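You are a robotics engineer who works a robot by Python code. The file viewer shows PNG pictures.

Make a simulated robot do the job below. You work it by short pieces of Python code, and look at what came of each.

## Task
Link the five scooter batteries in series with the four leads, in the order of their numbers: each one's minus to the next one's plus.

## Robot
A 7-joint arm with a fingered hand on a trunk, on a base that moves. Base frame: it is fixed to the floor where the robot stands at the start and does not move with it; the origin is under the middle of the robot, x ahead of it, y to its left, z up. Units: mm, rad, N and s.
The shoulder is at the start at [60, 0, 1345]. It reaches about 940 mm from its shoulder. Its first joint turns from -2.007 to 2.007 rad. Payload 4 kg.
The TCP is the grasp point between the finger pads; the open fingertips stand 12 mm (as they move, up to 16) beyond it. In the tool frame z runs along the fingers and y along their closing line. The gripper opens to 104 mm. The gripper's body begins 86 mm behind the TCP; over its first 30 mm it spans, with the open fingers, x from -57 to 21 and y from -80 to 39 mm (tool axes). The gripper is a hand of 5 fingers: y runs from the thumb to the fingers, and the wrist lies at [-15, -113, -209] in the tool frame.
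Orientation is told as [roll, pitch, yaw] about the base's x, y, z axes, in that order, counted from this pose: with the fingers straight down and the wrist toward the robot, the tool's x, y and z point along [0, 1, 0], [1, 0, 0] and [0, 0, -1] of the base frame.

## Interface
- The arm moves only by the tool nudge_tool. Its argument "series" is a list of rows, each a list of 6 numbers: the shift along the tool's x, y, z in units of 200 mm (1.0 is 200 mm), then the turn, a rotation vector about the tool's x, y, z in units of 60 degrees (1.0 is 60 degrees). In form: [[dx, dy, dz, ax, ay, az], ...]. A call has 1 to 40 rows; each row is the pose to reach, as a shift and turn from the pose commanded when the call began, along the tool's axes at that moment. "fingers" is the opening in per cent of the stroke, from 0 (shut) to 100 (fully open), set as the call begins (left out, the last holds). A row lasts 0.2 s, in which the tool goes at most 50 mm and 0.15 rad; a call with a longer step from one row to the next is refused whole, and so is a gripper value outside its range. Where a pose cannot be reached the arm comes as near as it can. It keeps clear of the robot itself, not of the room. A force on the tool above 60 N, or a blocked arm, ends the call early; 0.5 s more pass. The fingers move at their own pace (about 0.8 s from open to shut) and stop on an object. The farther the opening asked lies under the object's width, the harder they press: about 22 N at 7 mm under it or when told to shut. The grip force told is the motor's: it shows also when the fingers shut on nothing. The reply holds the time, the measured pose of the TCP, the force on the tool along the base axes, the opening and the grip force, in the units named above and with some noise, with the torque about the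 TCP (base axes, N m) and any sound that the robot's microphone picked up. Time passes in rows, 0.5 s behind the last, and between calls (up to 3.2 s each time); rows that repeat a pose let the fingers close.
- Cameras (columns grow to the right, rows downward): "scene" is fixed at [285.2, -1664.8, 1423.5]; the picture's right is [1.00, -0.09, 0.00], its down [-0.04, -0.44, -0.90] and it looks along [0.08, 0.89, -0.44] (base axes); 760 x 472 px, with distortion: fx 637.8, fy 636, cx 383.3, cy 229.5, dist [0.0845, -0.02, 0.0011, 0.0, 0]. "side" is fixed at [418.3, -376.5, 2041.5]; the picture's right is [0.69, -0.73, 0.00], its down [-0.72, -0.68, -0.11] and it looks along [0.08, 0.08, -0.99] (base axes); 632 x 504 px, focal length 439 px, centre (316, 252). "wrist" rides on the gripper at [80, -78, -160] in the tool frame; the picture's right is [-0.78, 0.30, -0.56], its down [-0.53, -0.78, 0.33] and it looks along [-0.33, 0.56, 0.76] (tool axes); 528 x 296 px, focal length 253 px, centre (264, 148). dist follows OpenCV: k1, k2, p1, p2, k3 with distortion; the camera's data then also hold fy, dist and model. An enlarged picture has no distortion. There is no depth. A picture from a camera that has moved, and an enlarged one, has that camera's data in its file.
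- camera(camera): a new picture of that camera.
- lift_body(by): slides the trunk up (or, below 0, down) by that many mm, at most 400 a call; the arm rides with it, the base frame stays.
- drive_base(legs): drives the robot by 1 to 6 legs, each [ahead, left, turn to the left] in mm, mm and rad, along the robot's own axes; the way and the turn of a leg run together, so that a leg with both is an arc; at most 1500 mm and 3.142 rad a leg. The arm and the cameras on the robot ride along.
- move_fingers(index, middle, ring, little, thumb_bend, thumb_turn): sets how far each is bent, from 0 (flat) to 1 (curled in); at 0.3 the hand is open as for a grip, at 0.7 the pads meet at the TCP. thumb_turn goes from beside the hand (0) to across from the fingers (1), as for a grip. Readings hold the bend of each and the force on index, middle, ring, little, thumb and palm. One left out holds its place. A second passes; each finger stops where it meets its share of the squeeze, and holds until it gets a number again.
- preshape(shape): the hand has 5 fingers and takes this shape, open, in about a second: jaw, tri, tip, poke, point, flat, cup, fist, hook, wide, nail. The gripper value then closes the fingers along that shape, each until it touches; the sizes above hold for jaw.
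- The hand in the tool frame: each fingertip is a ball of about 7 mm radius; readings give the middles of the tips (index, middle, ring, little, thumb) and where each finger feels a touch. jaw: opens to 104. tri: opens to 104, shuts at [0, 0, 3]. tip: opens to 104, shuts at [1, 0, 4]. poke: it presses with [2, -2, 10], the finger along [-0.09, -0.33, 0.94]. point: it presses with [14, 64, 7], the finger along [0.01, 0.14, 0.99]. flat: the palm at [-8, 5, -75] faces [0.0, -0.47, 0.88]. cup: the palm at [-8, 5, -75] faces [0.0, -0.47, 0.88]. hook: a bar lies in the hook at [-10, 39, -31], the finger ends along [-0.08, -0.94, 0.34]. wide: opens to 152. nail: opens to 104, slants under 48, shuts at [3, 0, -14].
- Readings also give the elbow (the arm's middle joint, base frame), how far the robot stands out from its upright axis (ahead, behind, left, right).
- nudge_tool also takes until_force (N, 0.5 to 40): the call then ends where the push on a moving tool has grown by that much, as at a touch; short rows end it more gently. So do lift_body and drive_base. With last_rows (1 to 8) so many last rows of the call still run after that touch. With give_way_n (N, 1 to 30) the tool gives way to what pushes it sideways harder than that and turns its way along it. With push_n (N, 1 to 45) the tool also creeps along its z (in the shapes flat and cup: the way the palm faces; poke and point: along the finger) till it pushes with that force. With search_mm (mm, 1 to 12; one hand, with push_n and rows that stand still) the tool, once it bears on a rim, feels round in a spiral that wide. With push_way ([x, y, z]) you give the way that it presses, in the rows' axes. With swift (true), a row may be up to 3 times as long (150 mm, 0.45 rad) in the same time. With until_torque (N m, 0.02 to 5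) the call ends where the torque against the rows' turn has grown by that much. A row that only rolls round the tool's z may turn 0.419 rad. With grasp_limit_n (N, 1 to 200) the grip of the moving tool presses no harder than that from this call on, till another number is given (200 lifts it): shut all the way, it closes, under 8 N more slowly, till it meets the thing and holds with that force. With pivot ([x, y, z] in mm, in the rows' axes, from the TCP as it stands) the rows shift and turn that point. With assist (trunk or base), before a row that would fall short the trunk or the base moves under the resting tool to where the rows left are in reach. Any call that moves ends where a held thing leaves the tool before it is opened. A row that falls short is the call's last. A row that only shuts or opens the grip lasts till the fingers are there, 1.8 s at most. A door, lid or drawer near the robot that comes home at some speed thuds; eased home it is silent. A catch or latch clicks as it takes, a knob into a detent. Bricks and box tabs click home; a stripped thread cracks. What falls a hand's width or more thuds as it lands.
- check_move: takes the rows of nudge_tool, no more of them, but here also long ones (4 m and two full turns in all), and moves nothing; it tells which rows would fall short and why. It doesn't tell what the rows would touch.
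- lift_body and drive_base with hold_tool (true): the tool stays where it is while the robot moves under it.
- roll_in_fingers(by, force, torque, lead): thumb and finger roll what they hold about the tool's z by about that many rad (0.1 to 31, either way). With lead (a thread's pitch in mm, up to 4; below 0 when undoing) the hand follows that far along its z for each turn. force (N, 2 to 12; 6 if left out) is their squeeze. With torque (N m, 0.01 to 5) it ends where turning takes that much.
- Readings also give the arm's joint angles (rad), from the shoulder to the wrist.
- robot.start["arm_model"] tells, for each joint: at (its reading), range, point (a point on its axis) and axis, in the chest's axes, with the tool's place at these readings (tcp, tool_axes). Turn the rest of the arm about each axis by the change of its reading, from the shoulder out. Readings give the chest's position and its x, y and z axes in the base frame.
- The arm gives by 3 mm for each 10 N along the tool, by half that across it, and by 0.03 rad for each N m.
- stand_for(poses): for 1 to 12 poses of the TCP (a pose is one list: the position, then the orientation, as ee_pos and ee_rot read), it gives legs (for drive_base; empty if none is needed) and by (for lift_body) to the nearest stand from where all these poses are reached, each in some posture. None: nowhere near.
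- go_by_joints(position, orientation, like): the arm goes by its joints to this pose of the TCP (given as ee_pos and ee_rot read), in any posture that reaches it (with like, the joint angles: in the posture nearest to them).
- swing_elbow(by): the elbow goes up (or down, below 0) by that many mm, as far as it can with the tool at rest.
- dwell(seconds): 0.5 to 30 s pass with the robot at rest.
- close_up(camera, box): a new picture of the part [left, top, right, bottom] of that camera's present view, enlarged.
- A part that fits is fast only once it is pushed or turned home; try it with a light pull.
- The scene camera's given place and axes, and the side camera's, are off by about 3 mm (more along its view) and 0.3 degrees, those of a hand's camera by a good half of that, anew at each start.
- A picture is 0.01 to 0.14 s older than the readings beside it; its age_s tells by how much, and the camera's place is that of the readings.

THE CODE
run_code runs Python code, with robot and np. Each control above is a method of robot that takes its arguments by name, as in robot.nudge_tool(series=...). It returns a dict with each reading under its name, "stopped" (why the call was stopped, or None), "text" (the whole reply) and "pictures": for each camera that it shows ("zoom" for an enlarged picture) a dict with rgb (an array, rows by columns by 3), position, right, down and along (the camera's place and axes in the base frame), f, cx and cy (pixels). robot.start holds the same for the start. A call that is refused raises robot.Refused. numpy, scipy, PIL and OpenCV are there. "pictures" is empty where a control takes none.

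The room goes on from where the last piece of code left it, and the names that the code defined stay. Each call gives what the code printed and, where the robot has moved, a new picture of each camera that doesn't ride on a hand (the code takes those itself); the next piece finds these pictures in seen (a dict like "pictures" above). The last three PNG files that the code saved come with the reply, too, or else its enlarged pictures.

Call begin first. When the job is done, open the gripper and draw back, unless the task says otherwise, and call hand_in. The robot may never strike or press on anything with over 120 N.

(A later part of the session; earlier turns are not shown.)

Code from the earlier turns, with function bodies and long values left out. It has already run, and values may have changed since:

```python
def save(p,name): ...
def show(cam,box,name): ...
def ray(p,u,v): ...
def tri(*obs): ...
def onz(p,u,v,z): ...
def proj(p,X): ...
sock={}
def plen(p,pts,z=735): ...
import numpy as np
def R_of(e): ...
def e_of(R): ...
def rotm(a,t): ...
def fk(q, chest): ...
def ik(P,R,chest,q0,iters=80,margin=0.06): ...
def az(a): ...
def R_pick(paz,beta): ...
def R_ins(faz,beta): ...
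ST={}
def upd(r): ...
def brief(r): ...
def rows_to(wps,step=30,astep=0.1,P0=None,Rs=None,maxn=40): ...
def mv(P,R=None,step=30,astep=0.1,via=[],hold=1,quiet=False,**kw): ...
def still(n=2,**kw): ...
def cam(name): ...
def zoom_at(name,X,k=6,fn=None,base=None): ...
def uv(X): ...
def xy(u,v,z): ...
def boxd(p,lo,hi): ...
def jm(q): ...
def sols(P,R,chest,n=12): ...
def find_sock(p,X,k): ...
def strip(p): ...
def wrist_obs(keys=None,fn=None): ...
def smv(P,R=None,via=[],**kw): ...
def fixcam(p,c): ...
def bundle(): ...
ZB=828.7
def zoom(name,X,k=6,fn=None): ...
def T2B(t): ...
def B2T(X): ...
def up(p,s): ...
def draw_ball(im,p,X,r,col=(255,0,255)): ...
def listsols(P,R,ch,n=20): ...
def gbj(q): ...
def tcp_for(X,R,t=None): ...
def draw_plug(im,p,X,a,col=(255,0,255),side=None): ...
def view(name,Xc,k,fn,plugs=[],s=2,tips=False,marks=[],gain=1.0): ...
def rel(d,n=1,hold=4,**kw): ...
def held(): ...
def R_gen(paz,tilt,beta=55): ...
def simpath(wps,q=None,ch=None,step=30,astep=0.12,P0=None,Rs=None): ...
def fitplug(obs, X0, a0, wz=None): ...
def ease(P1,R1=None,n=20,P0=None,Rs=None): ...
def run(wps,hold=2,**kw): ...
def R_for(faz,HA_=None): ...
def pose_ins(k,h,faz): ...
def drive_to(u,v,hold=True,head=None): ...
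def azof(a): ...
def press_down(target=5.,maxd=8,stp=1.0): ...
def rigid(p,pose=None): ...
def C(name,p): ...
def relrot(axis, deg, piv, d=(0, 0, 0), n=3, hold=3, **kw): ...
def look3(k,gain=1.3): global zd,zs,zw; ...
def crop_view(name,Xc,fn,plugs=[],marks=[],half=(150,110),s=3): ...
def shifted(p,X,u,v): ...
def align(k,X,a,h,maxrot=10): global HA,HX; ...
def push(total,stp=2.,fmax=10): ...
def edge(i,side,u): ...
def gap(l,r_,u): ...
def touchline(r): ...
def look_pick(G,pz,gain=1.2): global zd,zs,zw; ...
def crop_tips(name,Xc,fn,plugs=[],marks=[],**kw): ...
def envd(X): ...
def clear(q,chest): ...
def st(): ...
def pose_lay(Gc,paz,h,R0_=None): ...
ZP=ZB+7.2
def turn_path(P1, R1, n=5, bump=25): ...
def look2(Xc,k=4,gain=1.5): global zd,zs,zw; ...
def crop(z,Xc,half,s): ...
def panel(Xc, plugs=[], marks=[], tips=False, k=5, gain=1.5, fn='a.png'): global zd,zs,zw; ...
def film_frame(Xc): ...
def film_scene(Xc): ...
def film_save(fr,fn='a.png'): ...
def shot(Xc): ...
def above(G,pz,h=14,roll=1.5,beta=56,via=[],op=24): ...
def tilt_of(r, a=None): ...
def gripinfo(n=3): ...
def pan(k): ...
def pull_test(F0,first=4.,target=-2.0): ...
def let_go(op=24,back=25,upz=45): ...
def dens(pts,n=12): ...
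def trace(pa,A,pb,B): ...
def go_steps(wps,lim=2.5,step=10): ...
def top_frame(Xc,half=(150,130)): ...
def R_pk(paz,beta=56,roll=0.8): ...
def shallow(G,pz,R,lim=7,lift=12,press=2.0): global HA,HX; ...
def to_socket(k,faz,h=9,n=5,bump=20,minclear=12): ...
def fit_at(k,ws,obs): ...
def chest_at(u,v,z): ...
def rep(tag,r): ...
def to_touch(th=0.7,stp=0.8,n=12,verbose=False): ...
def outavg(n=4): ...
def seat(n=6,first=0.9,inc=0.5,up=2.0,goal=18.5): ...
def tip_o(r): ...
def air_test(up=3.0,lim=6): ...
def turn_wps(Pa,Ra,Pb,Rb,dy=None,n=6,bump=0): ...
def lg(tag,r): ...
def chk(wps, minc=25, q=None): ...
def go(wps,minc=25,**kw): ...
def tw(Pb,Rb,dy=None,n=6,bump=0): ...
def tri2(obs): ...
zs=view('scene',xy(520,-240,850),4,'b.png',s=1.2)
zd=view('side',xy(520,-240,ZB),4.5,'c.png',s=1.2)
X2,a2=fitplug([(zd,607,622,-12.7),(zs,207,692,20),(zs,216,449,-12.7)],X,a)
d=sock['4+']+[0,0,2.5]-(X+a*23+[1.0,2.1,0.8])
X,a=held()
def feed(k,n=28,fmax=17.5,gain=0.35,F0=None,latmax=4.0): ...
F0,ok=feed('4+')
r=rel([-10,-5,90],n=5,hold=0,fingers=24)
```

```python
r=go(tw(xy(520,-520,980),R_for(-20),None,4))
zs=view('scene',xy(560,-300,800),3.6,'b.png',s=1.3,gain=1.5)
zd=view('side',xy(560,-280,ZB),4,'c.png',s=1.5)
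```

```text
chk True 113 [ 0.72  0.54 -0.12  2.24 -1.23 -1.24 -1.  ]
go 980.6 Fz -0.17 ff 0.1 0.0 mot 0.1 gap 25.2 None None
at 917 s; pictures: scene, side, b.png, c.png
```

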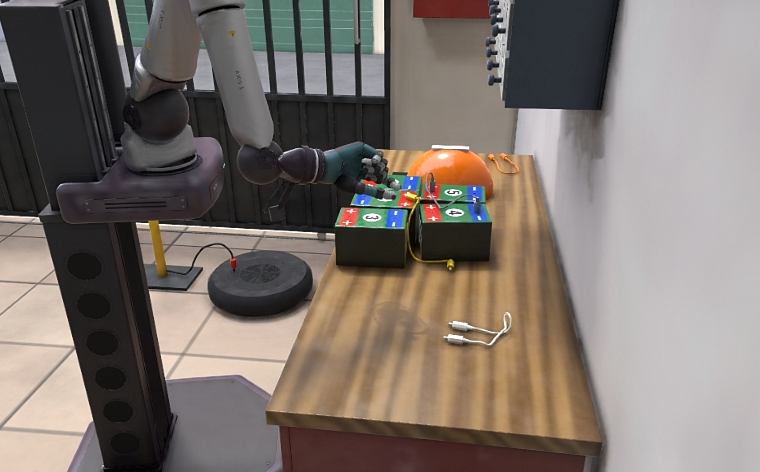

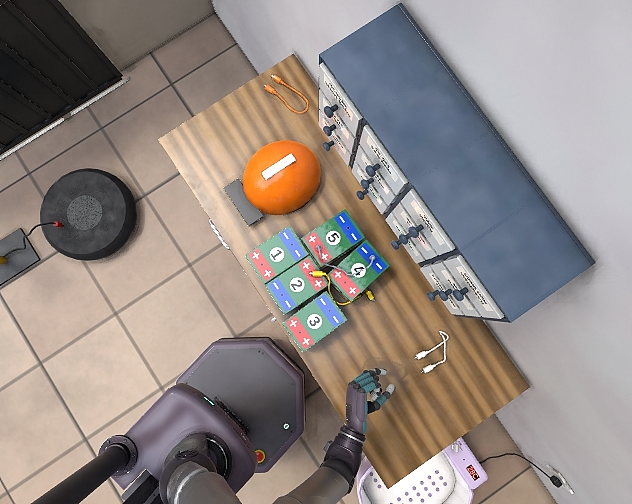

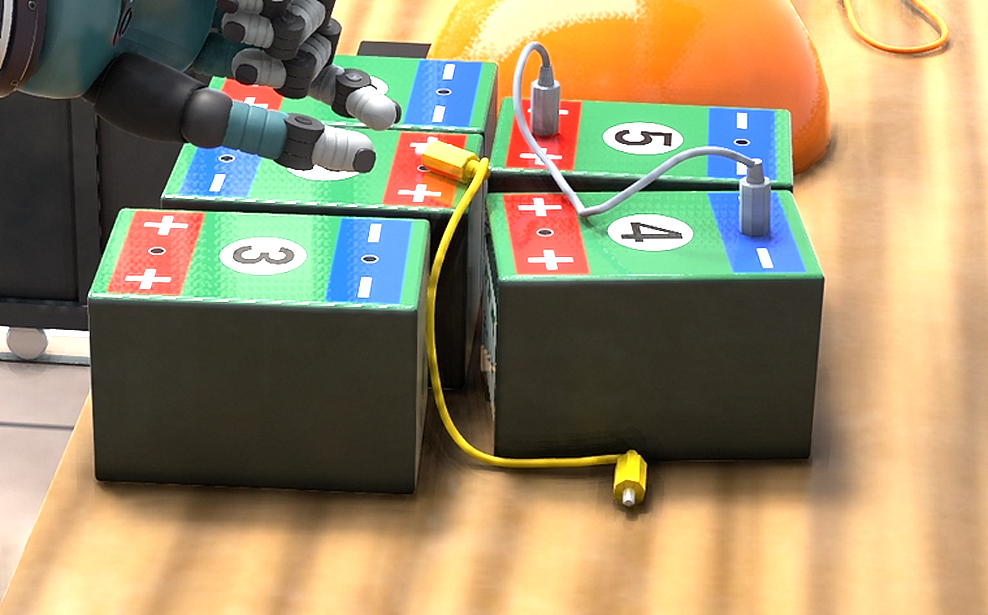

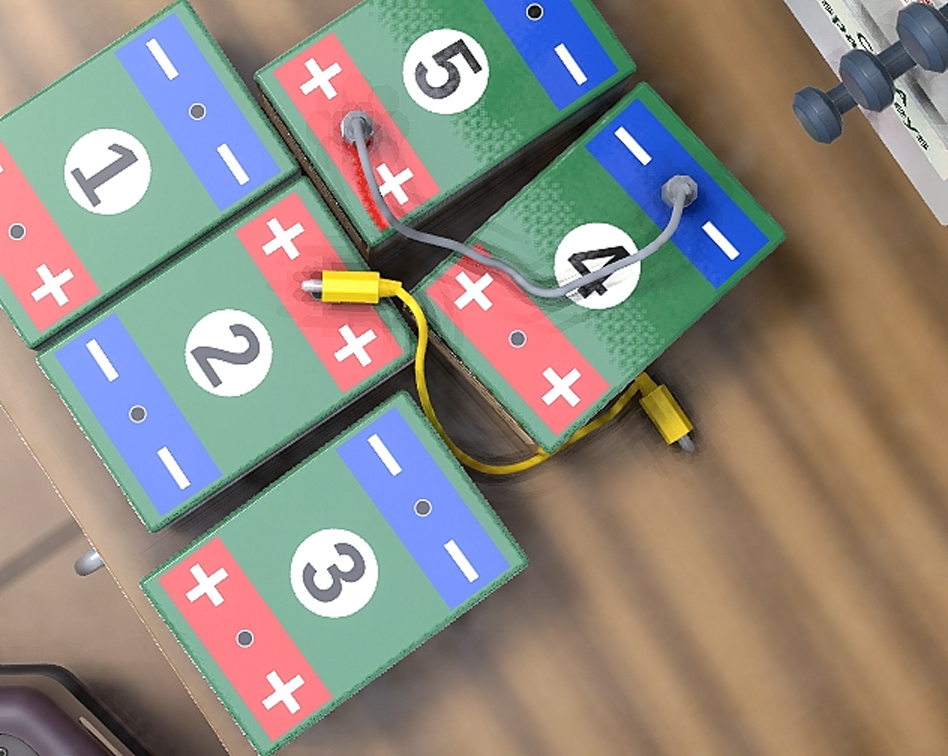

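```python
Xb,ab=fitplug([(zd,303,287,22.5),(zd,401,288,-22),(zs,430,153,12.7),(zs,484,170,-22)],xy(527,-215,ZP),az(134));print(Xb,uv(Xb),azof(ab),ab[2])
OFF=np.array([0.9,2.1,0])
pz=azof(ab);G=Xb-OFF;G[2]=ZP
R=R_pk(pz,56,0.8)
wA=tw(xy(520,-400,980),R_for(-50),None,2)
wB=turn_wps(*wA[-1],tcp_for(G+[0,0,70],R),R,None,8,10)
q=simpath(wA+wB+[(tcp_for(G,R),R)])
Gs,wd=gap('2','3',470);print(Gs,wd)
R2=R_pk(78.5,56,0.8);simpath([(tcp_for(np.r_[Gs[:2],ZP+10],R2),R2),(xy(540,-400,950),R2),(xy(540,-400,1115),R2),(xy(455,-100,1115),R2)],q=q,P0=tcp_for(G,R),Rs=R)
```

```text
res [-0.2  0.2 -0.5  0.4  0.4 -0.   0.5 -0. ]
[ 471.93 -326.64  837.38] [ 531.49 -216.39  837.38] 132.5432499865656 -0.029052162138058925
[ 408. -563.  980.] True [ 0.48  0.47  0.02  2.43 -0.56 -1.11 -1.25] cl 150
[ 421. -503.  980.] True [ 0.13  0.48  0.18  2.43  0.28 -1.11 -1.53] cl 117
[ 427. -482.  975.] True [ 0.16  0.36  0.23  2.36  0.32 -0.75 -1.45] cl 135
[ 434. -460.  969.] True [ 0.22  0.31  0.28  2.27  0.31 -0.43 -1.34] cl 169
[ 440. -438.  963.] True [ 0.35  0.32  0.39  2.16  0.23 -0.15 -1.18] cl 187
[ 447. -417.  954.] True [ 0.53  0.41  0.58  2.03  0.21  0.08 -1.1 ] cl 164
[ 453. -395.  945.] True [ 0.6   0.54  0.66  1.9   0.26  0.29 -1.08] cl 144
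[ 460. -374.  934.] True [ 0.6   0.67  0.68  1.76  0.31  0.48 -1.05] cl 124
[ 466. -352.  921.] True [ 0.59  0.82  0.68  1.62  0.35  0.65 -1.01] cl 87
[ 473. -330.  909.] True [ 0.56  0.98  0.68  1.48  0.4   0.81 -0.96] cl 67
[ 473. -330.  839.] True [ 0.55  1.13  0.66  1.45  0.38  0.73 -1.04] cl 59
[ 401.7  -359.19  828.74] 11.063808337412544
[ 401. -361.  849.] True [ 1.09  1.29  1.15  2.22  0.59 -0.56 -0.95] cl 61
[ 440. -508.  950.] True [ 1.14  0.67  0.83  1.98  0.89  0.26 -0.97] cl 84
[ 440. -508. 1115.] True [ 1.08  0.24  0.69  1.82  0.76  0.71 -0.52] cl 142
[ 422. -196. 1115.] True [ 0.22  0.12  0.67  1.92 -0.17  0.29  0.96] cl 145
at 917 s; pictures: none, as the robot has not moved
```

```python
r=go(wA+wB,hold=0,fingers=22)
r=go([(tcp_for(G+[0,0,10],R),R)],step=15,hold=3)
HA=ST['R'].T@az(pz);HX=np.array([0.8,0,3.9])
panel(G,[(G,az(pz))],tips=True,k=4.5,gain=1.1)
```

```text
chk True 67 [ 0.56  0.98  0.68  1.48  0.4   0.81 -0.96]
go 906.9 Fz 0 ff 0.1 0.0 mot 0.0 gap 22.9 None None 
chk True 69 [ 0.54  1.09  0.64  1.46  0.42  0.75 -1.06]
go 848.6 Fz -0.33 ff 0.0 0.1 mot 0.1 gap 22.9 None None
at 924 s; pictures: scene, side, a.png
```

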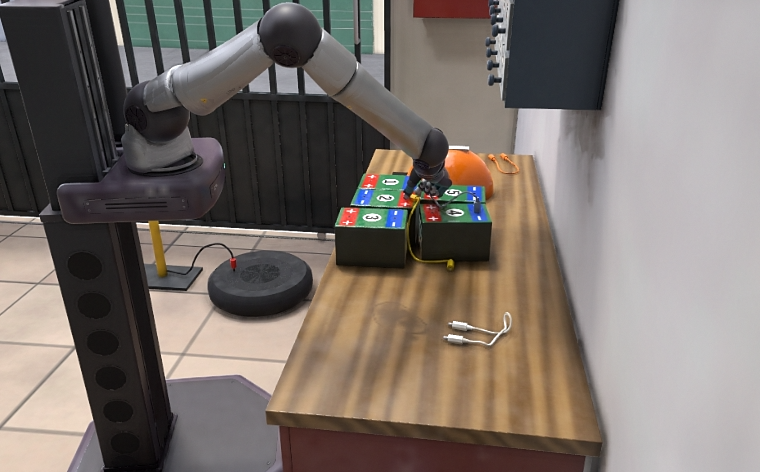

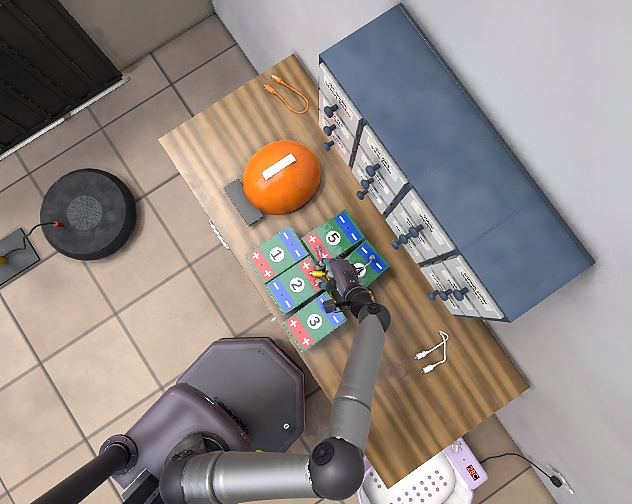

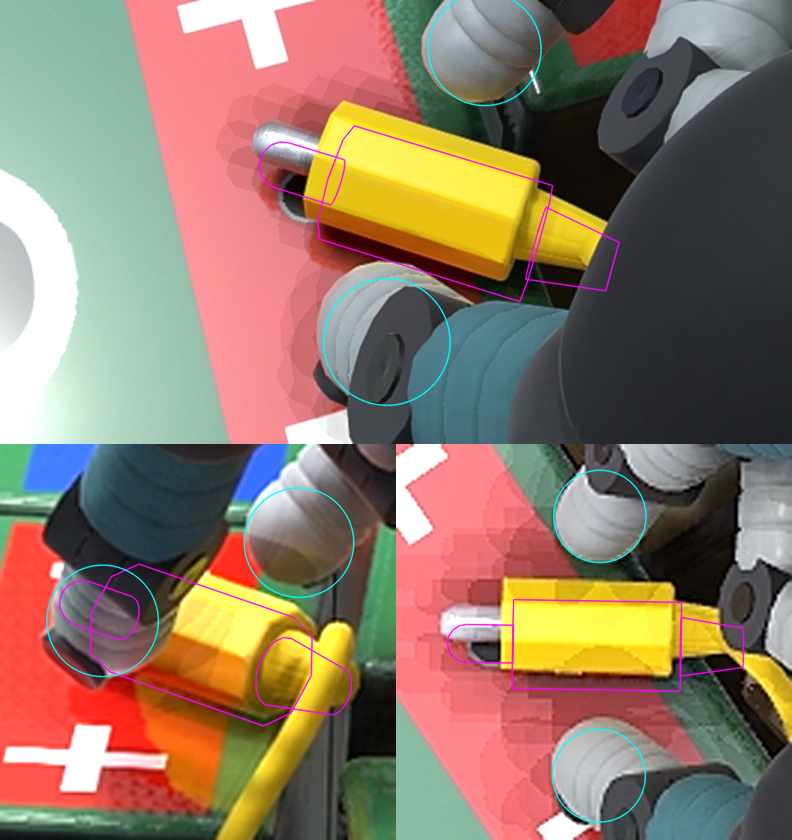

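```python
r=rel([0.9,2.9,-5],n=2,hold=2)
r=to_touch(th=1.2,stp=0.7);lg('touch',r)
r=still(7,fingers=0,grasp_limit_n=6);lg('sq',r)
r=rel([0,0,12],n=2,hold=0);lg('up',r)
HX=np.array([0.8,0,3.9])+np.array([-HA[2],0,HA[0]])*0.8
Gs=np.r_[gap('2','3',462)[0][:2],ZP];print(gap('2','3',462)[1])
P1,R1=pose_lay(Gs,78.5,5)
r=go(tw(P1,R1,None,4,6),hold=3)
panel(Gs,[held()],[Gs-[0,0,7.2]],tips=True,k=4.5,gain=1.1)
```

```text
touch 839.7 Fz 3.09 ff 2.6 1.1 mot 0.1 gap 23.2 [-4.9, 18.9, 10.8] [-6.0, -20.8, 10.5] 
sq 840.5 Fz 3.98 ff 8.5 8.6 mot 6.2 gap 4.3 [1.0, 5.4, 6.2] [-1.5, -8.8, 5.4] 
up 851.6 Fz 0 ff 4.3 4.3 mot 3.1 gap 3.3 [0.0, 5.7, 5.9] [-1.4, -9.7, 4.7] 
11.335344965411705
chk True 65 [ 1.12  1.33  1.17  2.25  0.59 -0.59 -0.99]
go 844.2 Fz 0.13 ff 4.3 4.3 mot 3.1 gap 4.3 [0.0, 5.5, 5.0] [-1.1, -8.8, 4.7]
at 936 s; pictures: scene, side, a.png
```

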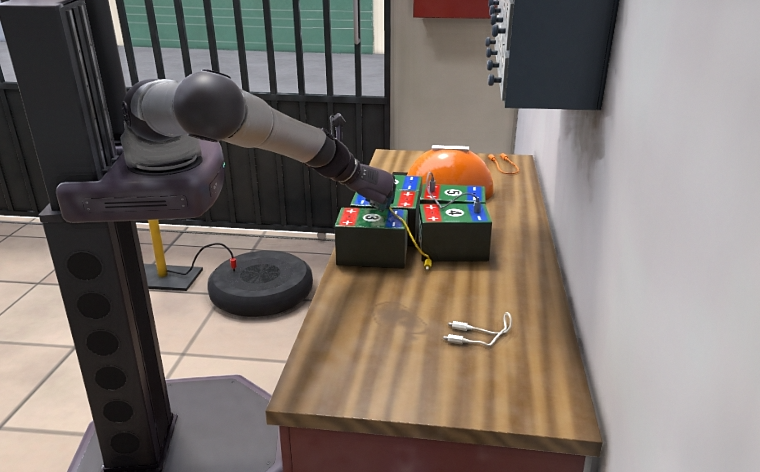

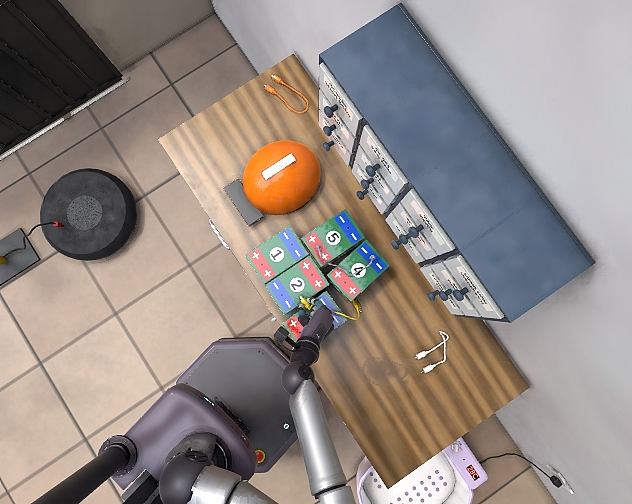

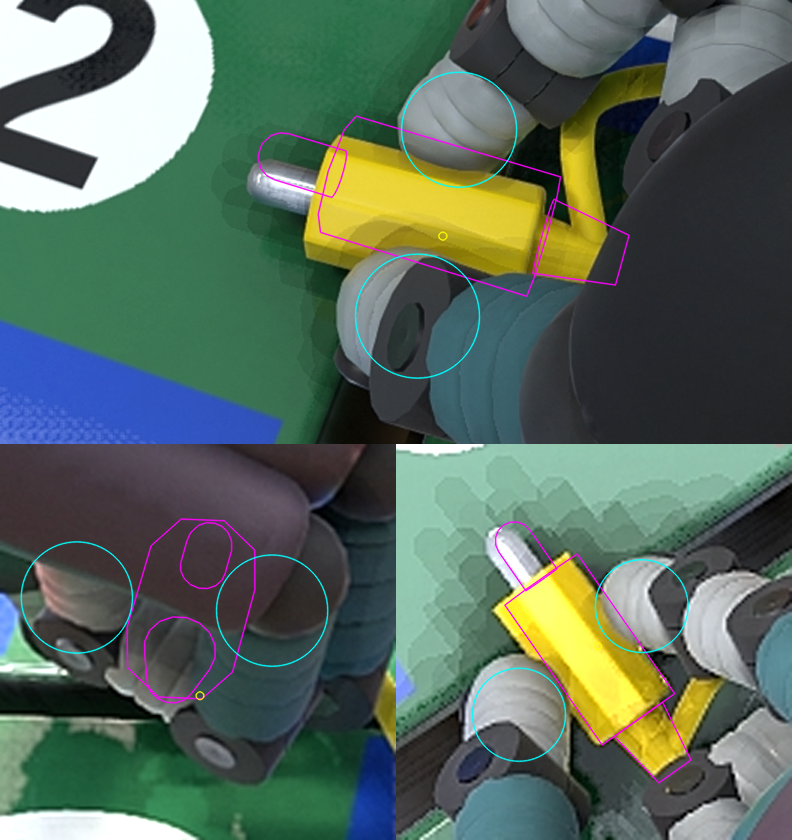

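```python
def slide_seat(travel=2.7,stp=0.45,lim=2):
    r=still(1,fingers=0,grasp_limit_n=lim)
    r=to_touch(th=0.6,stp=0.6);lg('contact',r);tot=0
    while tot<travel-1e-6:
        r=rel([0,0,-stp],hold=3);tot+=stp;F=r['mean force'][2];N=(r['finger forces'][0]+r['finger forces'][4])/2
        print('%.2f'%tot,r['ee_pos'][2],'F',F,'N %.1f'%N,'ratio %.2f'%(F/N),tip_o(r),r['touch'][0],r['touch'][4])
        if F>7:break
    return r
r=slide_seat(2.25)
panel(Gs,[held()],[Gs-[0,0,7.2]],tips=True,k=4.5,gain=1.1)
```

```text
contact 841.5 Fz 1.13 ff 4.1 4.2 mot 1.9 gap 4.0 [-0.1, 4.6, 4.3] [-0.9, -9.2, 5.1] 
0.45 840.7 F 1.0 N 4.3 ratio 0.23 (4.4, 14.3) [0.0, 5.2, 4.9] [-0.8, -9.1, 5.2]
0.90 840.7 F 1.83 N 4.3 ratio 0.42 (4.4, 14.3) [0.4, 5.4, 5.2] [-0.9, -8.8, 5.1]
1.35 840.7 F 1.52 N 4.3 ratio 0.35 (4.0, 14.4) [0.4, 5.3, 4.7] [-0.4, -9.1, 5.0]
1.80 840.2 F 3.93 N 4.8 ratio 0.83 (3.5, 14.6) [1.1, 5.0, 4.8] [0.1, -9.6, 4.4]
2.25 841.2 F 4.43 N 4.5 ratio 0.97 (4.1, 14.7) [1.6, 5.7, 5.6] [0.0, -8.9, 5.3]
at 946 s; pictures: scene, side, a.png
```

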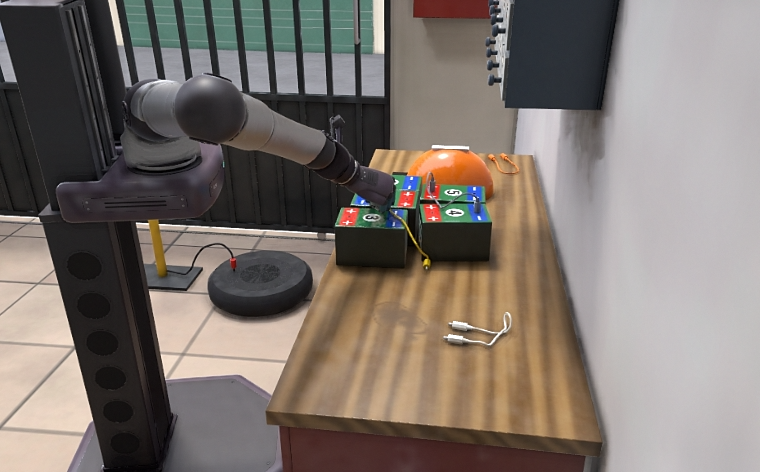

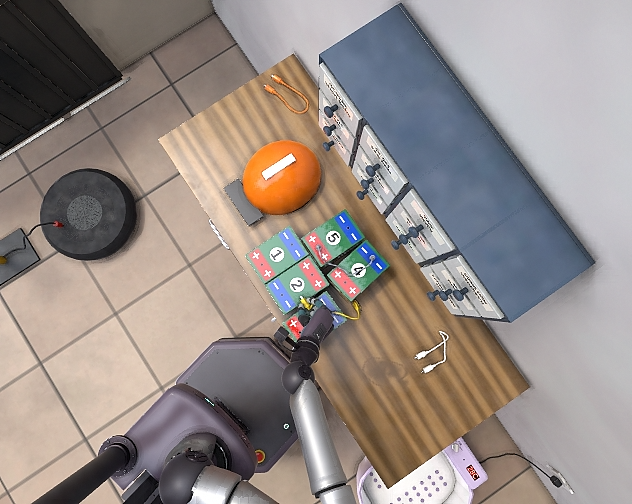

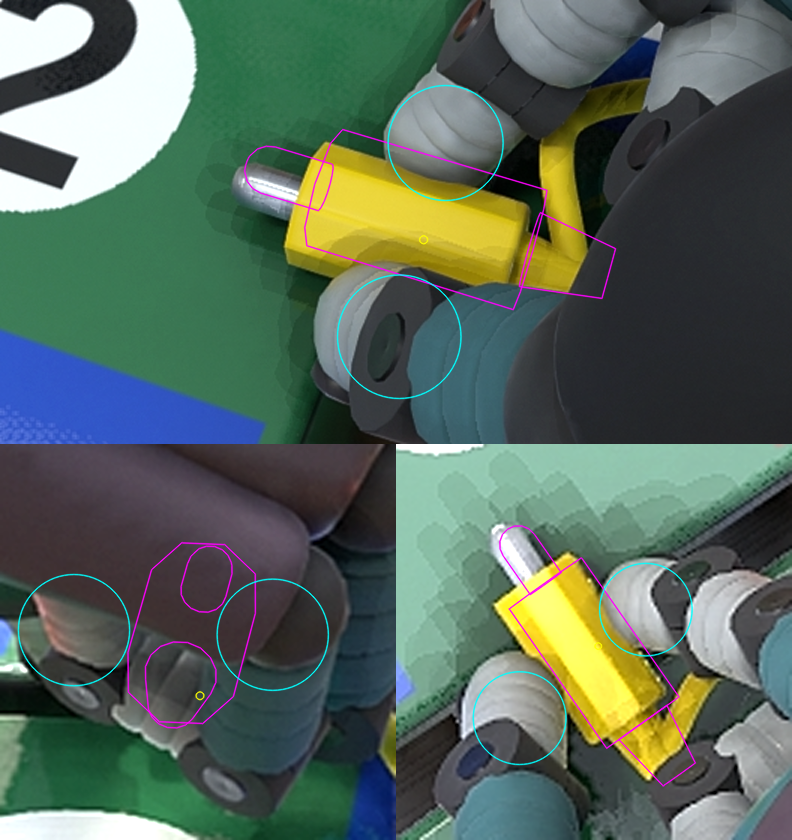

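```python
for i in range(7):
    r=rel([0,0,-0.45],hold=3);F=r['mean force'][2];N=(r['finger forces'][0]+r['finger forces'][4])/2
    print(i,r['ee_pos'][2],'F',F,'N %.1f'%N,'ratio %.2f'%(F/N),tip_o(r),r['touch'][0],r['touch'][4])
    if F>8 or r['ee_pos'][2]<839.2:break
view('wrist',Gs,4.5,'a.png',[held()],s=1.5,gain=1.1);
```

```text
0 841.1 F 4.27 N 4.3 ratio 0.99 (4.3, 14.4) [0.8, 5.6, 6.3] [0.4, -8.7, 4.8]
1 839.6 F 6.02 N 4.8 ratio 1.27 (4.1, 15.6) [1.1, 6.3, 5.6] [-0.3, -9.2, 4.8]
2 839.6 F 6.26 N 4.8 ratio 1.32 (3.7, 14.3) [1.1, 4.9, 6.0] [0.8, -9.3, 4.2]
3 839.3 F 6.28 N 4.9 ratio 1.28 (3.5, 15.6) [1.1, 6.0, 5.7] [0.3, -9.4, 3.6]
4 839.1 F 6.9 N 5.0 ratio 1.38 (3.9, 15.4) [0.8, 5.8, 6.4] [0.2, -9.4, 3.7]
at 951 s; pictures: scene, side, a.png
```

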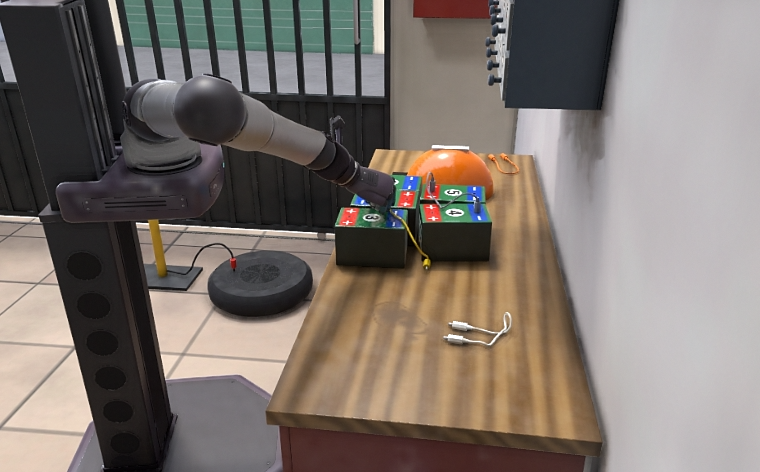

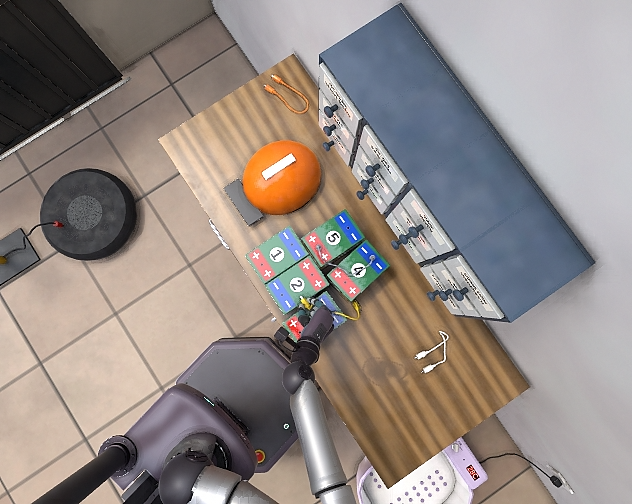

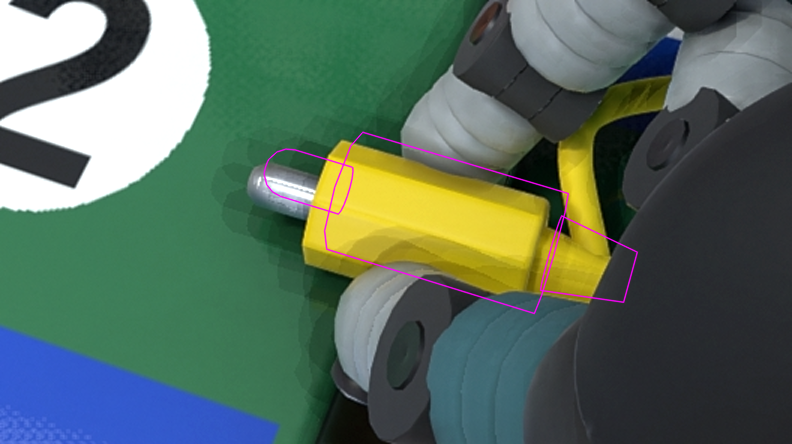

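```python
for i in range(2):
    r=rel([0,0,-0.45],hold=3);F=r['mean force'][2];N=(r['finger forces'][0]+r['finger forces'][4])/2
    print(i,r['ee_pos'][2],'F',F,'N %.1f'%N,'ratio %.2f'%(F/N),tip_o(r),r['touch'][0],r['touch'][4])
    if F>8.5:break
r=rel([0,0,2.2],n=2,hold=3);lg('unload',r)
r=still(5,fingers=0,grasp_limit_n=200);lg('sq',r)
r=rel([0,0,5],n=2,hold=2);lg('up',r)
for i in range(3): r=still(5,fingers=0,grasp_limit_n=200);lg('hold',r);print(tip_o(r))
HX=np.array([0.8,-1.0,3.9])
view('wrist',held()[0],4.5,'a.png',[held()],s=1.5,gain=1.1);
```

```text
0 839.0 F 7.25 N 5.7 ratio 1.27 (4.7, 17.9) [1.1, 8.8, 8.6] [0.6, -8.5, 3.9]
1 839.0 F 7.36 N 5.8 ratio 1.28 (4.9, 18.9) [1.4, 9.1, 7.8] [-0.5, -9.4, 4.6]
unload 839.4 Fz 3.39 ff 3.6 4.9 mot 1.6 gap 4.8 [1.1, 5.6, 5.4] [0.1, -9.3, 4.5] 
sq 839.1 Fz 2.59 ff 21.0 22.5 mot 22.0 gap 4.0 [0.6, 5.6, 4.4] [-0.2, -8.6, 3.5] 
up 843.4 Fz 0.32 ff 10.4 11.0 mot 9.6 gap 2.9 [2.2, 6.4, 5.1] [-0.4, -9.4, 3.5] 
hold 843.4 Fz -0.22 ff 10.5 10.9 mot 9.6 gap 2.8 [2.2, 5.5, 5.1] [0.6, -9.1, 3.2] 
(2.7, 14.8)
hold 843.4 Fz -0.12 ff 10.5 11.0 mot 10.3 gap 2.8 [1.4, 4.4, 4.7] [-0.2, -9.6, 4.8] 
(3.6, 14.1)
hold 843.4 Fz -0.26 ff 10.3 11.0 mot 10.0 gap 2.8 [1.6, 4.7, 5.4] [0.1, -8.9, 3.4] 
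(3.2, 13.8)
at 959 s; pictures: scene, side, a.png
```

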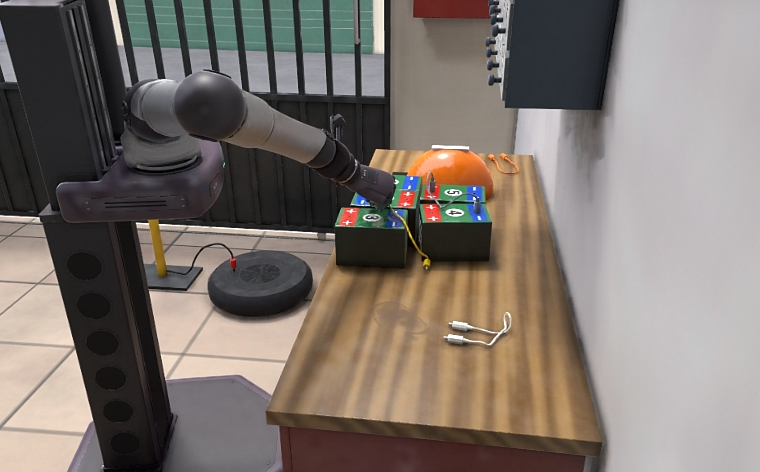

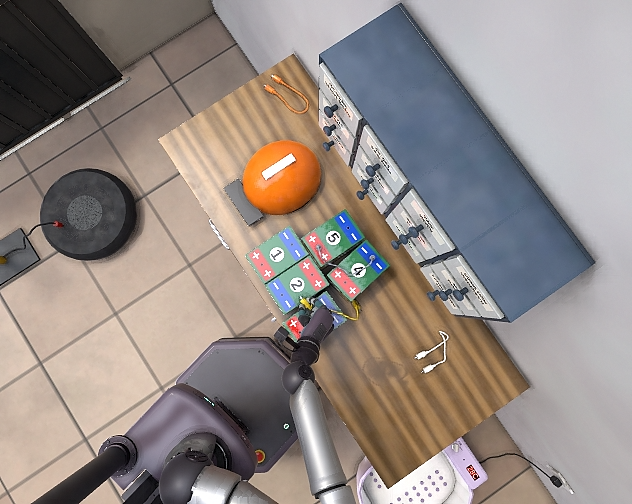

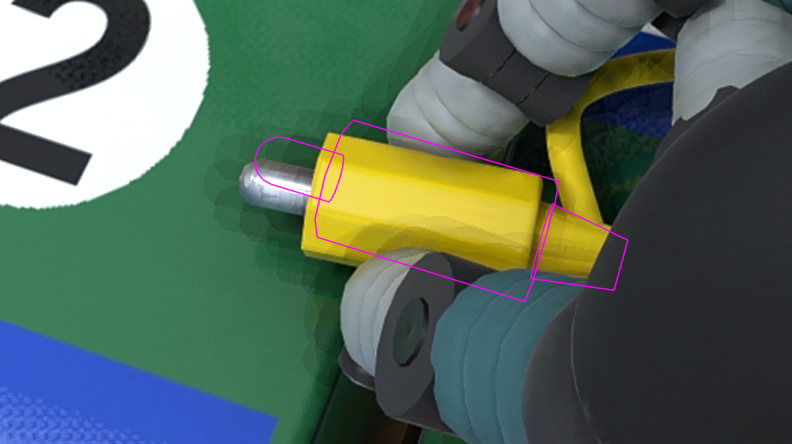

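```python
HA=rotm(np.array([-HA[2],0,HA[0]]),0)@HA
X1,a1=fitplug([(up(zoom('wrist',held()[0],4.5),1.5),240,183,22.5)],*held());
def yaw_in_hand(deg):
    b=np.radians(56);a=np.array([np.sin(b),0,np.cos(b)]);return a*np.cos(np.radians(deg))+np.array([0,1.,0])*np.sin(np.radians(deg))
HA=yaw_in_hand(-6);HX=np.array([0.8,-1.3,3.9])+HA*1.0+np.array([0.56,0,-0.83])*0.5
view('wrist',held()[0],4.5,'a.png',[held()],s=1.2,gain=1.1)
Rf=R_for(25)
Pa_=ST['P']+[0,0,25];Ra_=ST['R'].copy()
wA=[(Pa_,Ra_)]+turn_wps(Pa_,Ra_,xy(525,-350,940),Rf,+1,8,15)
wB=[(xy(540,-385,1000),Rf),(xy(540,-385,1110),Rf)]
q=simpath(wA+wB+[(xy(450,-110,1105),Rf),(xy(450,-110,1060),Rf),(xy(480,-260,950),Rf),pose_ins('3-',-10,25)])
```

```text
res [ 0. -0.]
[ 392. -361.  868.] True [ 1.12  1.22  1.2   2.25  0.67 -0.54 -0.97] cl 89
[ 397. -373.  883.] True [ 0.96  0.86  1.02  2.16  0.92 -0.18 -1.24] cl 99
[ 403. -385.  897.] True [ 0.72  0.62  0.73  2.09  0.91  0.09 -1.36] cl 125
[ 409. -396.  909.] True [ 0.68  0.56  0.68  2.06  0.76  0.17 -1.5 ] cl 146
[ 414. -408.  919.] True [ 0.82  0.58  0.81  2.07  0.63  0.18 -1.74] cl 160
[ 420. -420.  927.] True [ 1.02  0.69  1.    2.08  0.49  0.18 -2.02] cl 168
[ 425. -432.  933.] True [ 1.2   0.86  1.14  2.06  0.31  0.26 -2.31] cl 167
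[ 431. -444.  937.] True [ 1.31  1.07  1.21  1.98  0.15  0.45 -2.57] cl 162
[ 436. -456.  940.] True [ 1.34  1.28  1.25  1.82  0.04  0.76 -2.82] cl 159
[ 443. -493. 1000.] True [ 1.39  1.18  1.32  1.73  0.08  0.92 -2.75] cl 152
[ 443. -493. 1110.] True [ 1.43  1.01  1.47  1.65  0.18  1.05 -2.59] cl 141
[ 415. -205. 1105.] True [ 0.98  0.82  1.54  1.98  0.35  0.32 -2.43] cl 144
[ 415. -205. 1060.] True [ 0.93  0.93  1.47  2.03  0.31  0.23 -2.5 ] cl 223
[ 412. -358.  950.] True [ 1.25  1.23  1.29  2.03  0.11  0.47 -2.78] cl 136
[ 420. -419.  846.] True [ 1.29  1.47  1.11  1.87 -0.04  0.58 -2.94] cl 60
at 959 s; pictures: a.png
```

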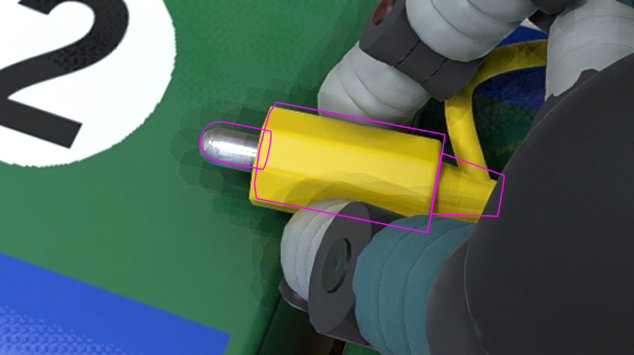

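```python
for fm in (-80,-50):
    Rm=R_for(fm);print('fm',fm)
    wA=[(Pa_,Ra_)]+turn_wps(Pa_,Ra_,xy(520,-320,930),Rm,None,6,10)
    wB=turn_wps(*wA[-1],xy(540,-385,1000),Rf,+1,4)+[(xy(540,-385,1110),Rf)]
    q=simpath(wA+wB+[(xy(450,-110,1105),Rf),(xy(480,-260,950),Rf),pose_ins('3-',-10,25)])
```

```text
fm -80
[ 392. -361.  868.] True [ 1.12  1.22  1.2   2.25  0.67 -0.54 -0.97] cl 89
[ 400. -372.  884.] True [ 0.95  0.92  1.15  2.22  0.94 -0.55 -1.11] cl 101
[ 407. -382.  898.] True [ 0.78  0.74  1.07  2.17  1.18 -0.62 -1.32] cl 130
[ 415. -393.  909.] True [ 0.61  0.68  1.    2.13  1.29 -0.79 -1.49] cl 149
[ 423. -404.  918.] True [ 0.45  0.68  0.93  2.1   1.27 -1.   -1.6 ] cl 158
[ 430. -414.  925.] True [ 0.3   0.72  0.83  2.08  1.2  -1.2  -1.67] cl 142
[ 438. -425.  930.] True [ 0.16  0.79  0.71  2.07  1.08 -1.4  -1.72] cl 98
[ 439. -442.  948.] True [ 0.44  0.61  0.7   2.31  0.51 -1.02 -1.63] cl 105
[ 441. -459.  965.] True [ 0.94  0.58  0.82  2.32 -0.45 -0.64 -1.33] cl 131
[ 442. -476.  982.] True [ 1.35  0.83  1.09  2.09 -1.99 -0.46 -0.33] cl 150
[ 443. -493. 1000.] True [ 1.17  0.83  0.86  1.73 -2.47 -1.07 -0.05] cl 152
[ 443. -493. 1110.] True [ 1.23  0.62  0.94  1.65 -2.4  -1.23  0.14] cl 141
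[ 415. -205. 1105.] True [ 0.86  0.47  1.22  1.98 -2.   -0.57  0.1 ] cl 144
[ 412. -358.  950.] True [ 1.04  0.86  0.92  2.03 -2.22 -0.68 -0.3 ] cl 136
[ 420. -419.  846.] True [ 1.03  1.14  0.73  1.87 -2.36 -0.74 -0.44] cl 60
fm -50
[ 392. -361.  868.] True [ 1.12  1.22  1.2   2.25  0.67 -0.54 -0.97] cl 89
[ 400. -372.  884.] True [ 0.95  0.89  1.1   2.2   0.95 -0.43 -1.17] cl 101
[ 407. -382.  898.] True [ 0.77  0.68  0.97  2.16  1.15 -0.4  -1.43] cl 130
[ 415. -393.  909.] True [ 0.65  0.6   0.91  2.16  1.16 -0.5  -1.6 ] cl 149
[ 423. -404.  918.] True [ 0.57  0.59  0.88  2.19  0.99 -0.65 -1.65] cl 158
[ 430. -414.  925.] True [ 0.51  0.63  0.83  2.26  0.73 -0.85 -1.65] cl 150
[ 438. -425.  930.] True [ 0.47  0.71  0.74  2.32  0.42 -1.08 -1.67] cl 113
[ 439. -442.  948.] True [ 0.82  0.64  0.79  2.35 -0.2  -0.76 -1.5 ] cl 119
[ 441. -459.  965.] True [ 1.29  0.84  1.09  2.23 -1.06 -0.36 -1.14] cl 132
[ 442. -476.  982.] True [ 1.28  0.79  0.97  2.01 -2.14 -0.65 -0.23] cl 166
[ 443. -493. 1000.] True [ 1.17  0.82  0.84  1.73 -2.45 -1.07 -0.06] cl 152
[ 443. -493. 1110.] True [ 1.22  0.61  0.93  1.65 -2.39 -1.24  0.13] cl 141
[ 415. -205. 1105.] True [ 0.86  0.46  1.2   1.98 -1.98 -0.58  0.09] cl 144
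[ 412. -358.  950.] True [ 1.03  0.86  0.91  2.03 -2.2  -0.69 -0.31] cl 136
[ 420. -419.  846.] True [ 1.02  1.13  0.72  1.87 -2.35 -0.75 -0.45] cl 60
at 959 s; pictures: none, as the robot has not moved
```

```python
Rm=R_for(-80)
wA=[(Pa_,Ra_)]+turn_wps(Pa_,Ra_,xy(520,-320,930),Rm,None,6,10)
r=go(wA,hold=0)
wB=tw(xy(540,-385,1000),Rf,+1,4)+[(xy(540,-385,1110),Rf)]
r=go(wB,step=22,hold=4);st()
view('wrist',held()[0],4.5,'a.png',[held()],s=1.2,gain=1.2)
zs=view('scene',ST['P']+[0,0,-130],2.4,'b.png',s=1.2)
zd=view('side',ST['P']+[0,0,-120],3.5,'c.png',s=1.2)
```

```text
chk True 89 [ 0.16  0.79  0.71  2.07  1.08 -1.4  -1.72]
go 930.0 Fz 0 ff 12.3 12.2 mot 10.0 gap 2.8 [1.9, 4.7, 5.5] [0.6, -9.2, 4.1] 
chk True 104 [ 1.24  0.62  0.95  1.65 -2.4  -1.23  0.14]
go 1108.9 Fz 0.03 ff 11.5 11.8 mot 9.6 gap 3.2 [0.4, 6.5, 5.2] [0.1, -8.8, 4.4] 
q [ 1.22  0.6   0.92  1.66 -2.38 -1.24  0.13] chest [ -96.4 -438.2 1082.7    0. ] clear 140
at 970 s; pictures: scene, side, a.png, b.png, c.png
```

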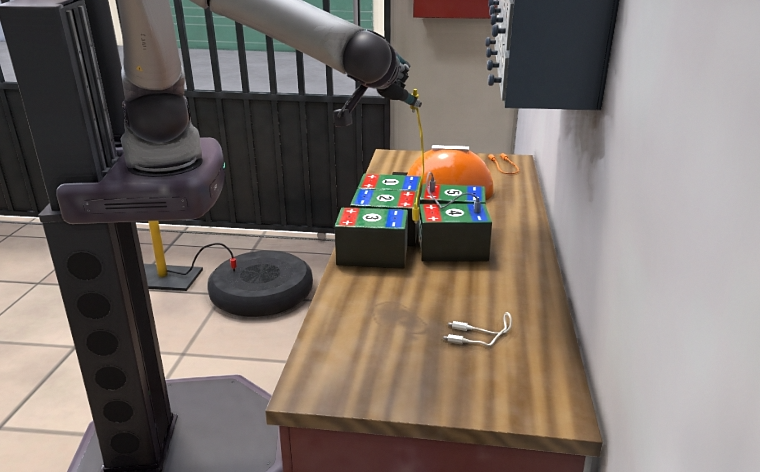

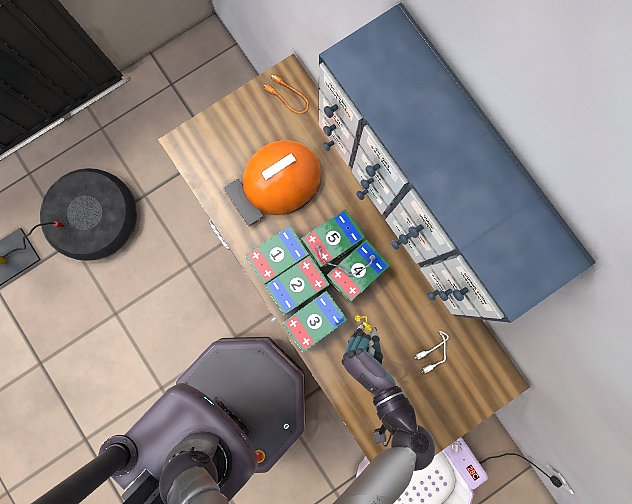

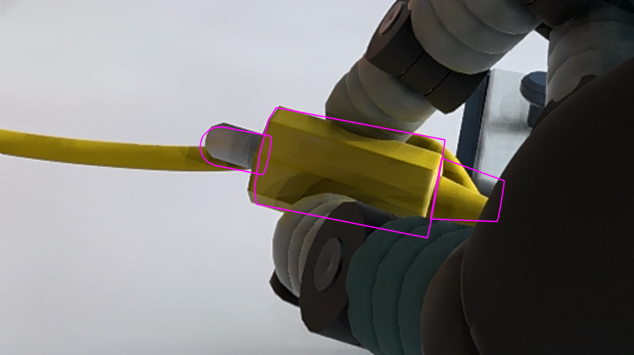

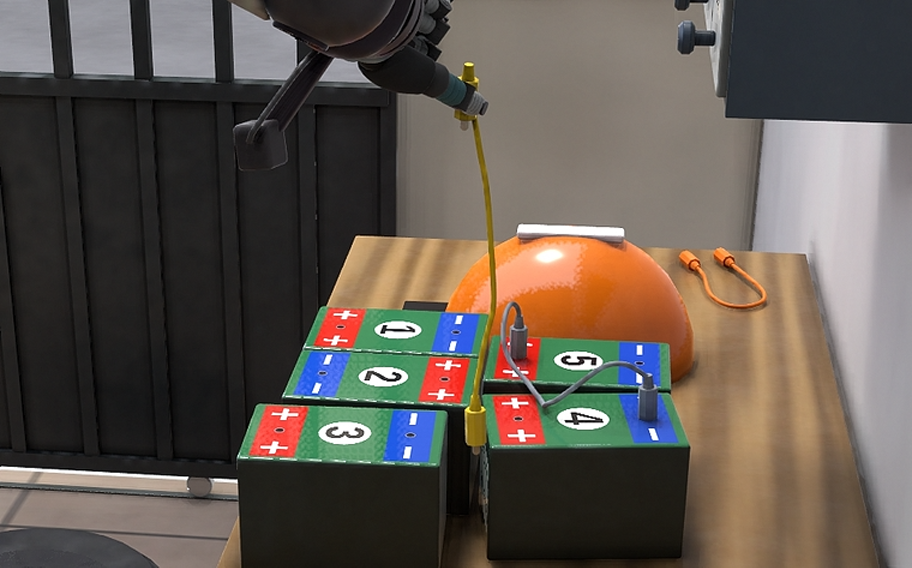

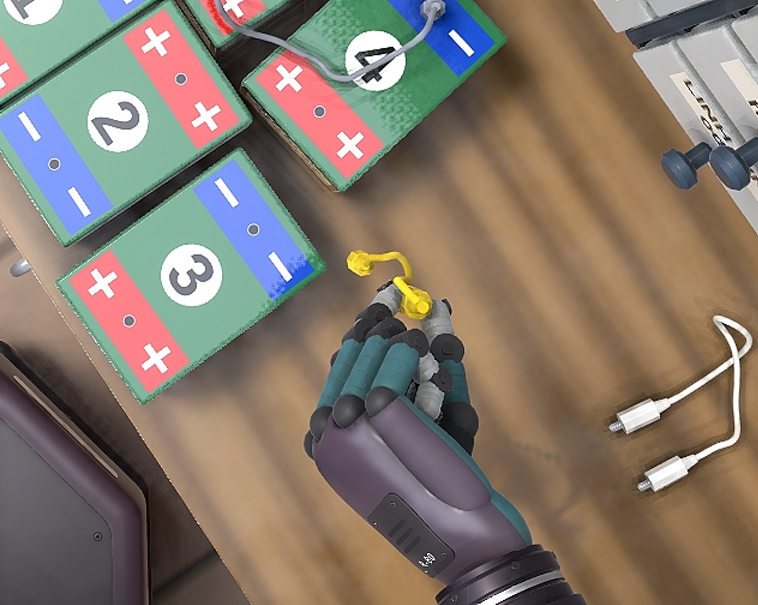

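```python
Bc=tri2([(zs,476,397),(zd,362,265)]);dB=Bc-[0,0,44.5]-ST['P'];print(Bc,'tip from TCP',dB)
assert -290<dB[2]<-215 and np.hypot(dB[0],dB[1])<50
def glide(Pn,n=22,lift=0,hold=6,**kw):
    P_=ST['P'].copy();Rn=ST['R'].copy();P1=P_.copy();P1[2]=max(P_[2],Pn[2]+lift);P2=Pn.copy();P2[2]=P1[2]
    s_=0.5-0.5*np.cos(np.linspace(0,np.pi,n+1))[1:]
    return go([(P1,Rn)]+[(P1+(P2-P1)*s,Rn) for s in s_]+[(Pn,Rn)],step=35,hold=hold,**kw)
Pn=xy(458,-92,ZB+14)-dB*[0.7,0.7,1];print(uv(Pn))
r=glide(Pn,20,15);st()
zs=view('scene',xy(468,-180,880),3.5,'b.png',s=1.2)
zd=view('side',xy(468,-180,ZB),4,'c.png',s=1.2)
```

```text
[ 457.2  -480.95  886.2 ] tip from TCP [  12.7    12.75 -267.2 ]
[ 451.1  -102.61 1109.9 ]
chk True 140 [ 0.83  0.44  1.18  1.96 -1.97 -0.59  0.12]
go 1109.9 Fz -0.17 ff 11.5 11.8 mot 9.8 gap 3.2 [-0.1, 6.3, 4.6] [0.3, -9.1, 3.9] 
q [ 0.82  0.44  1.19  1.97 -1.97 -0.58  0.11] chest [ -96.2 -438.7 1083.8    0. ] clear 223
at 981 s; pictures: scene, side, b.png, c.png
```

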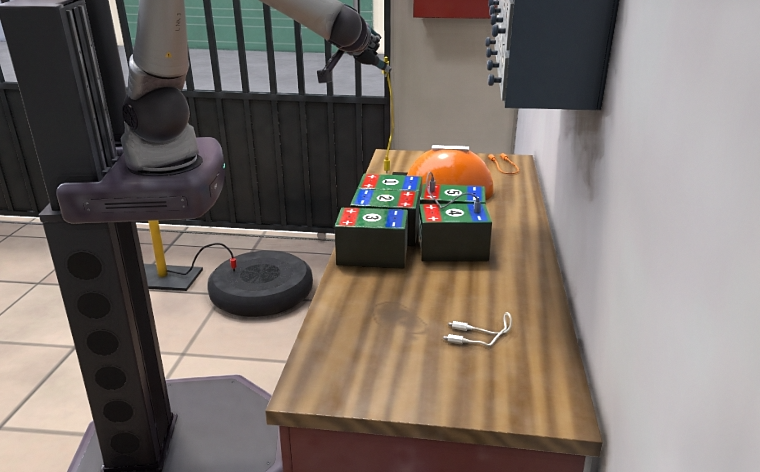

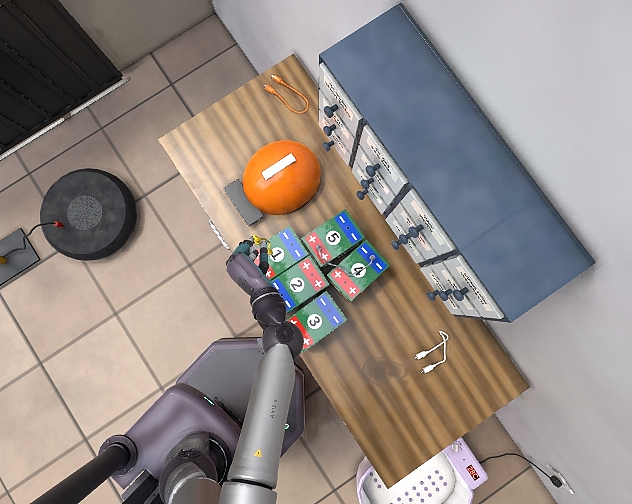

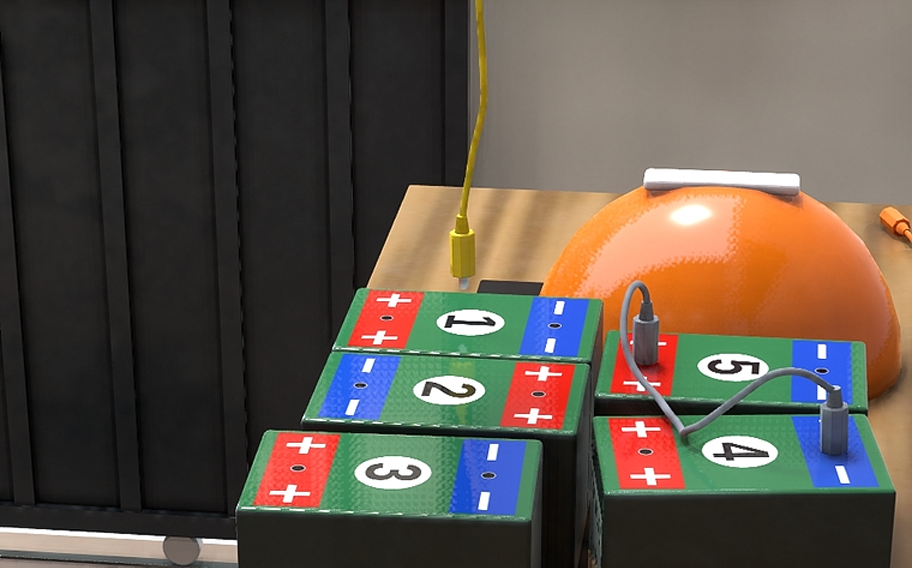

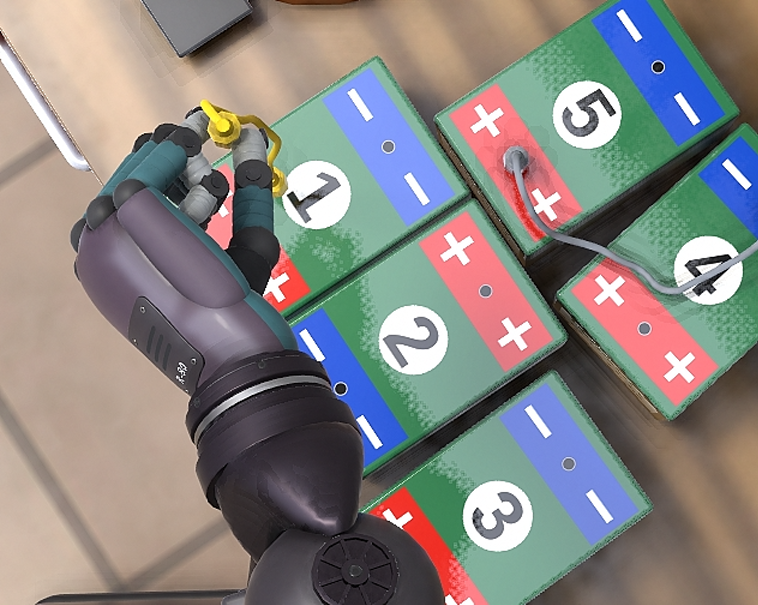

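```python
Rn=ST['R'].copy()
wps=[(xy(453,-98,1094),Rn),(xy(455,-140,1078),Rn),(xy(460,-190,1045),Rn),(xy(470,-240,1010),Rn),(xy(485,-285,965),Rn),pose_ins('3-',45,25)]
r=go(wps,step=13,hold=3);print(uv(ST['P']))
pan('3-')
zs=view('scene',xy(468,-200,860),4,'b.png',s=1.2)
zd=view('side',xy(468,-200,ZB),4,'c.png',s=1.2)
```

```text
chk True 111 [ 1.05  0.98  0.77  1.92 -2.33 -0.8  -0.35]
go 901.4 Fz -0.14 ff 11.6 11.8 mot 10.0 gap 3.2 [-0.1, 5.5, 4.4] [0.2, -8.6, 3.8] 
[ 501.48 -316.54  901.4 ]
at 992 s; pictures: scene, side, a.png, b.png, c.png
```

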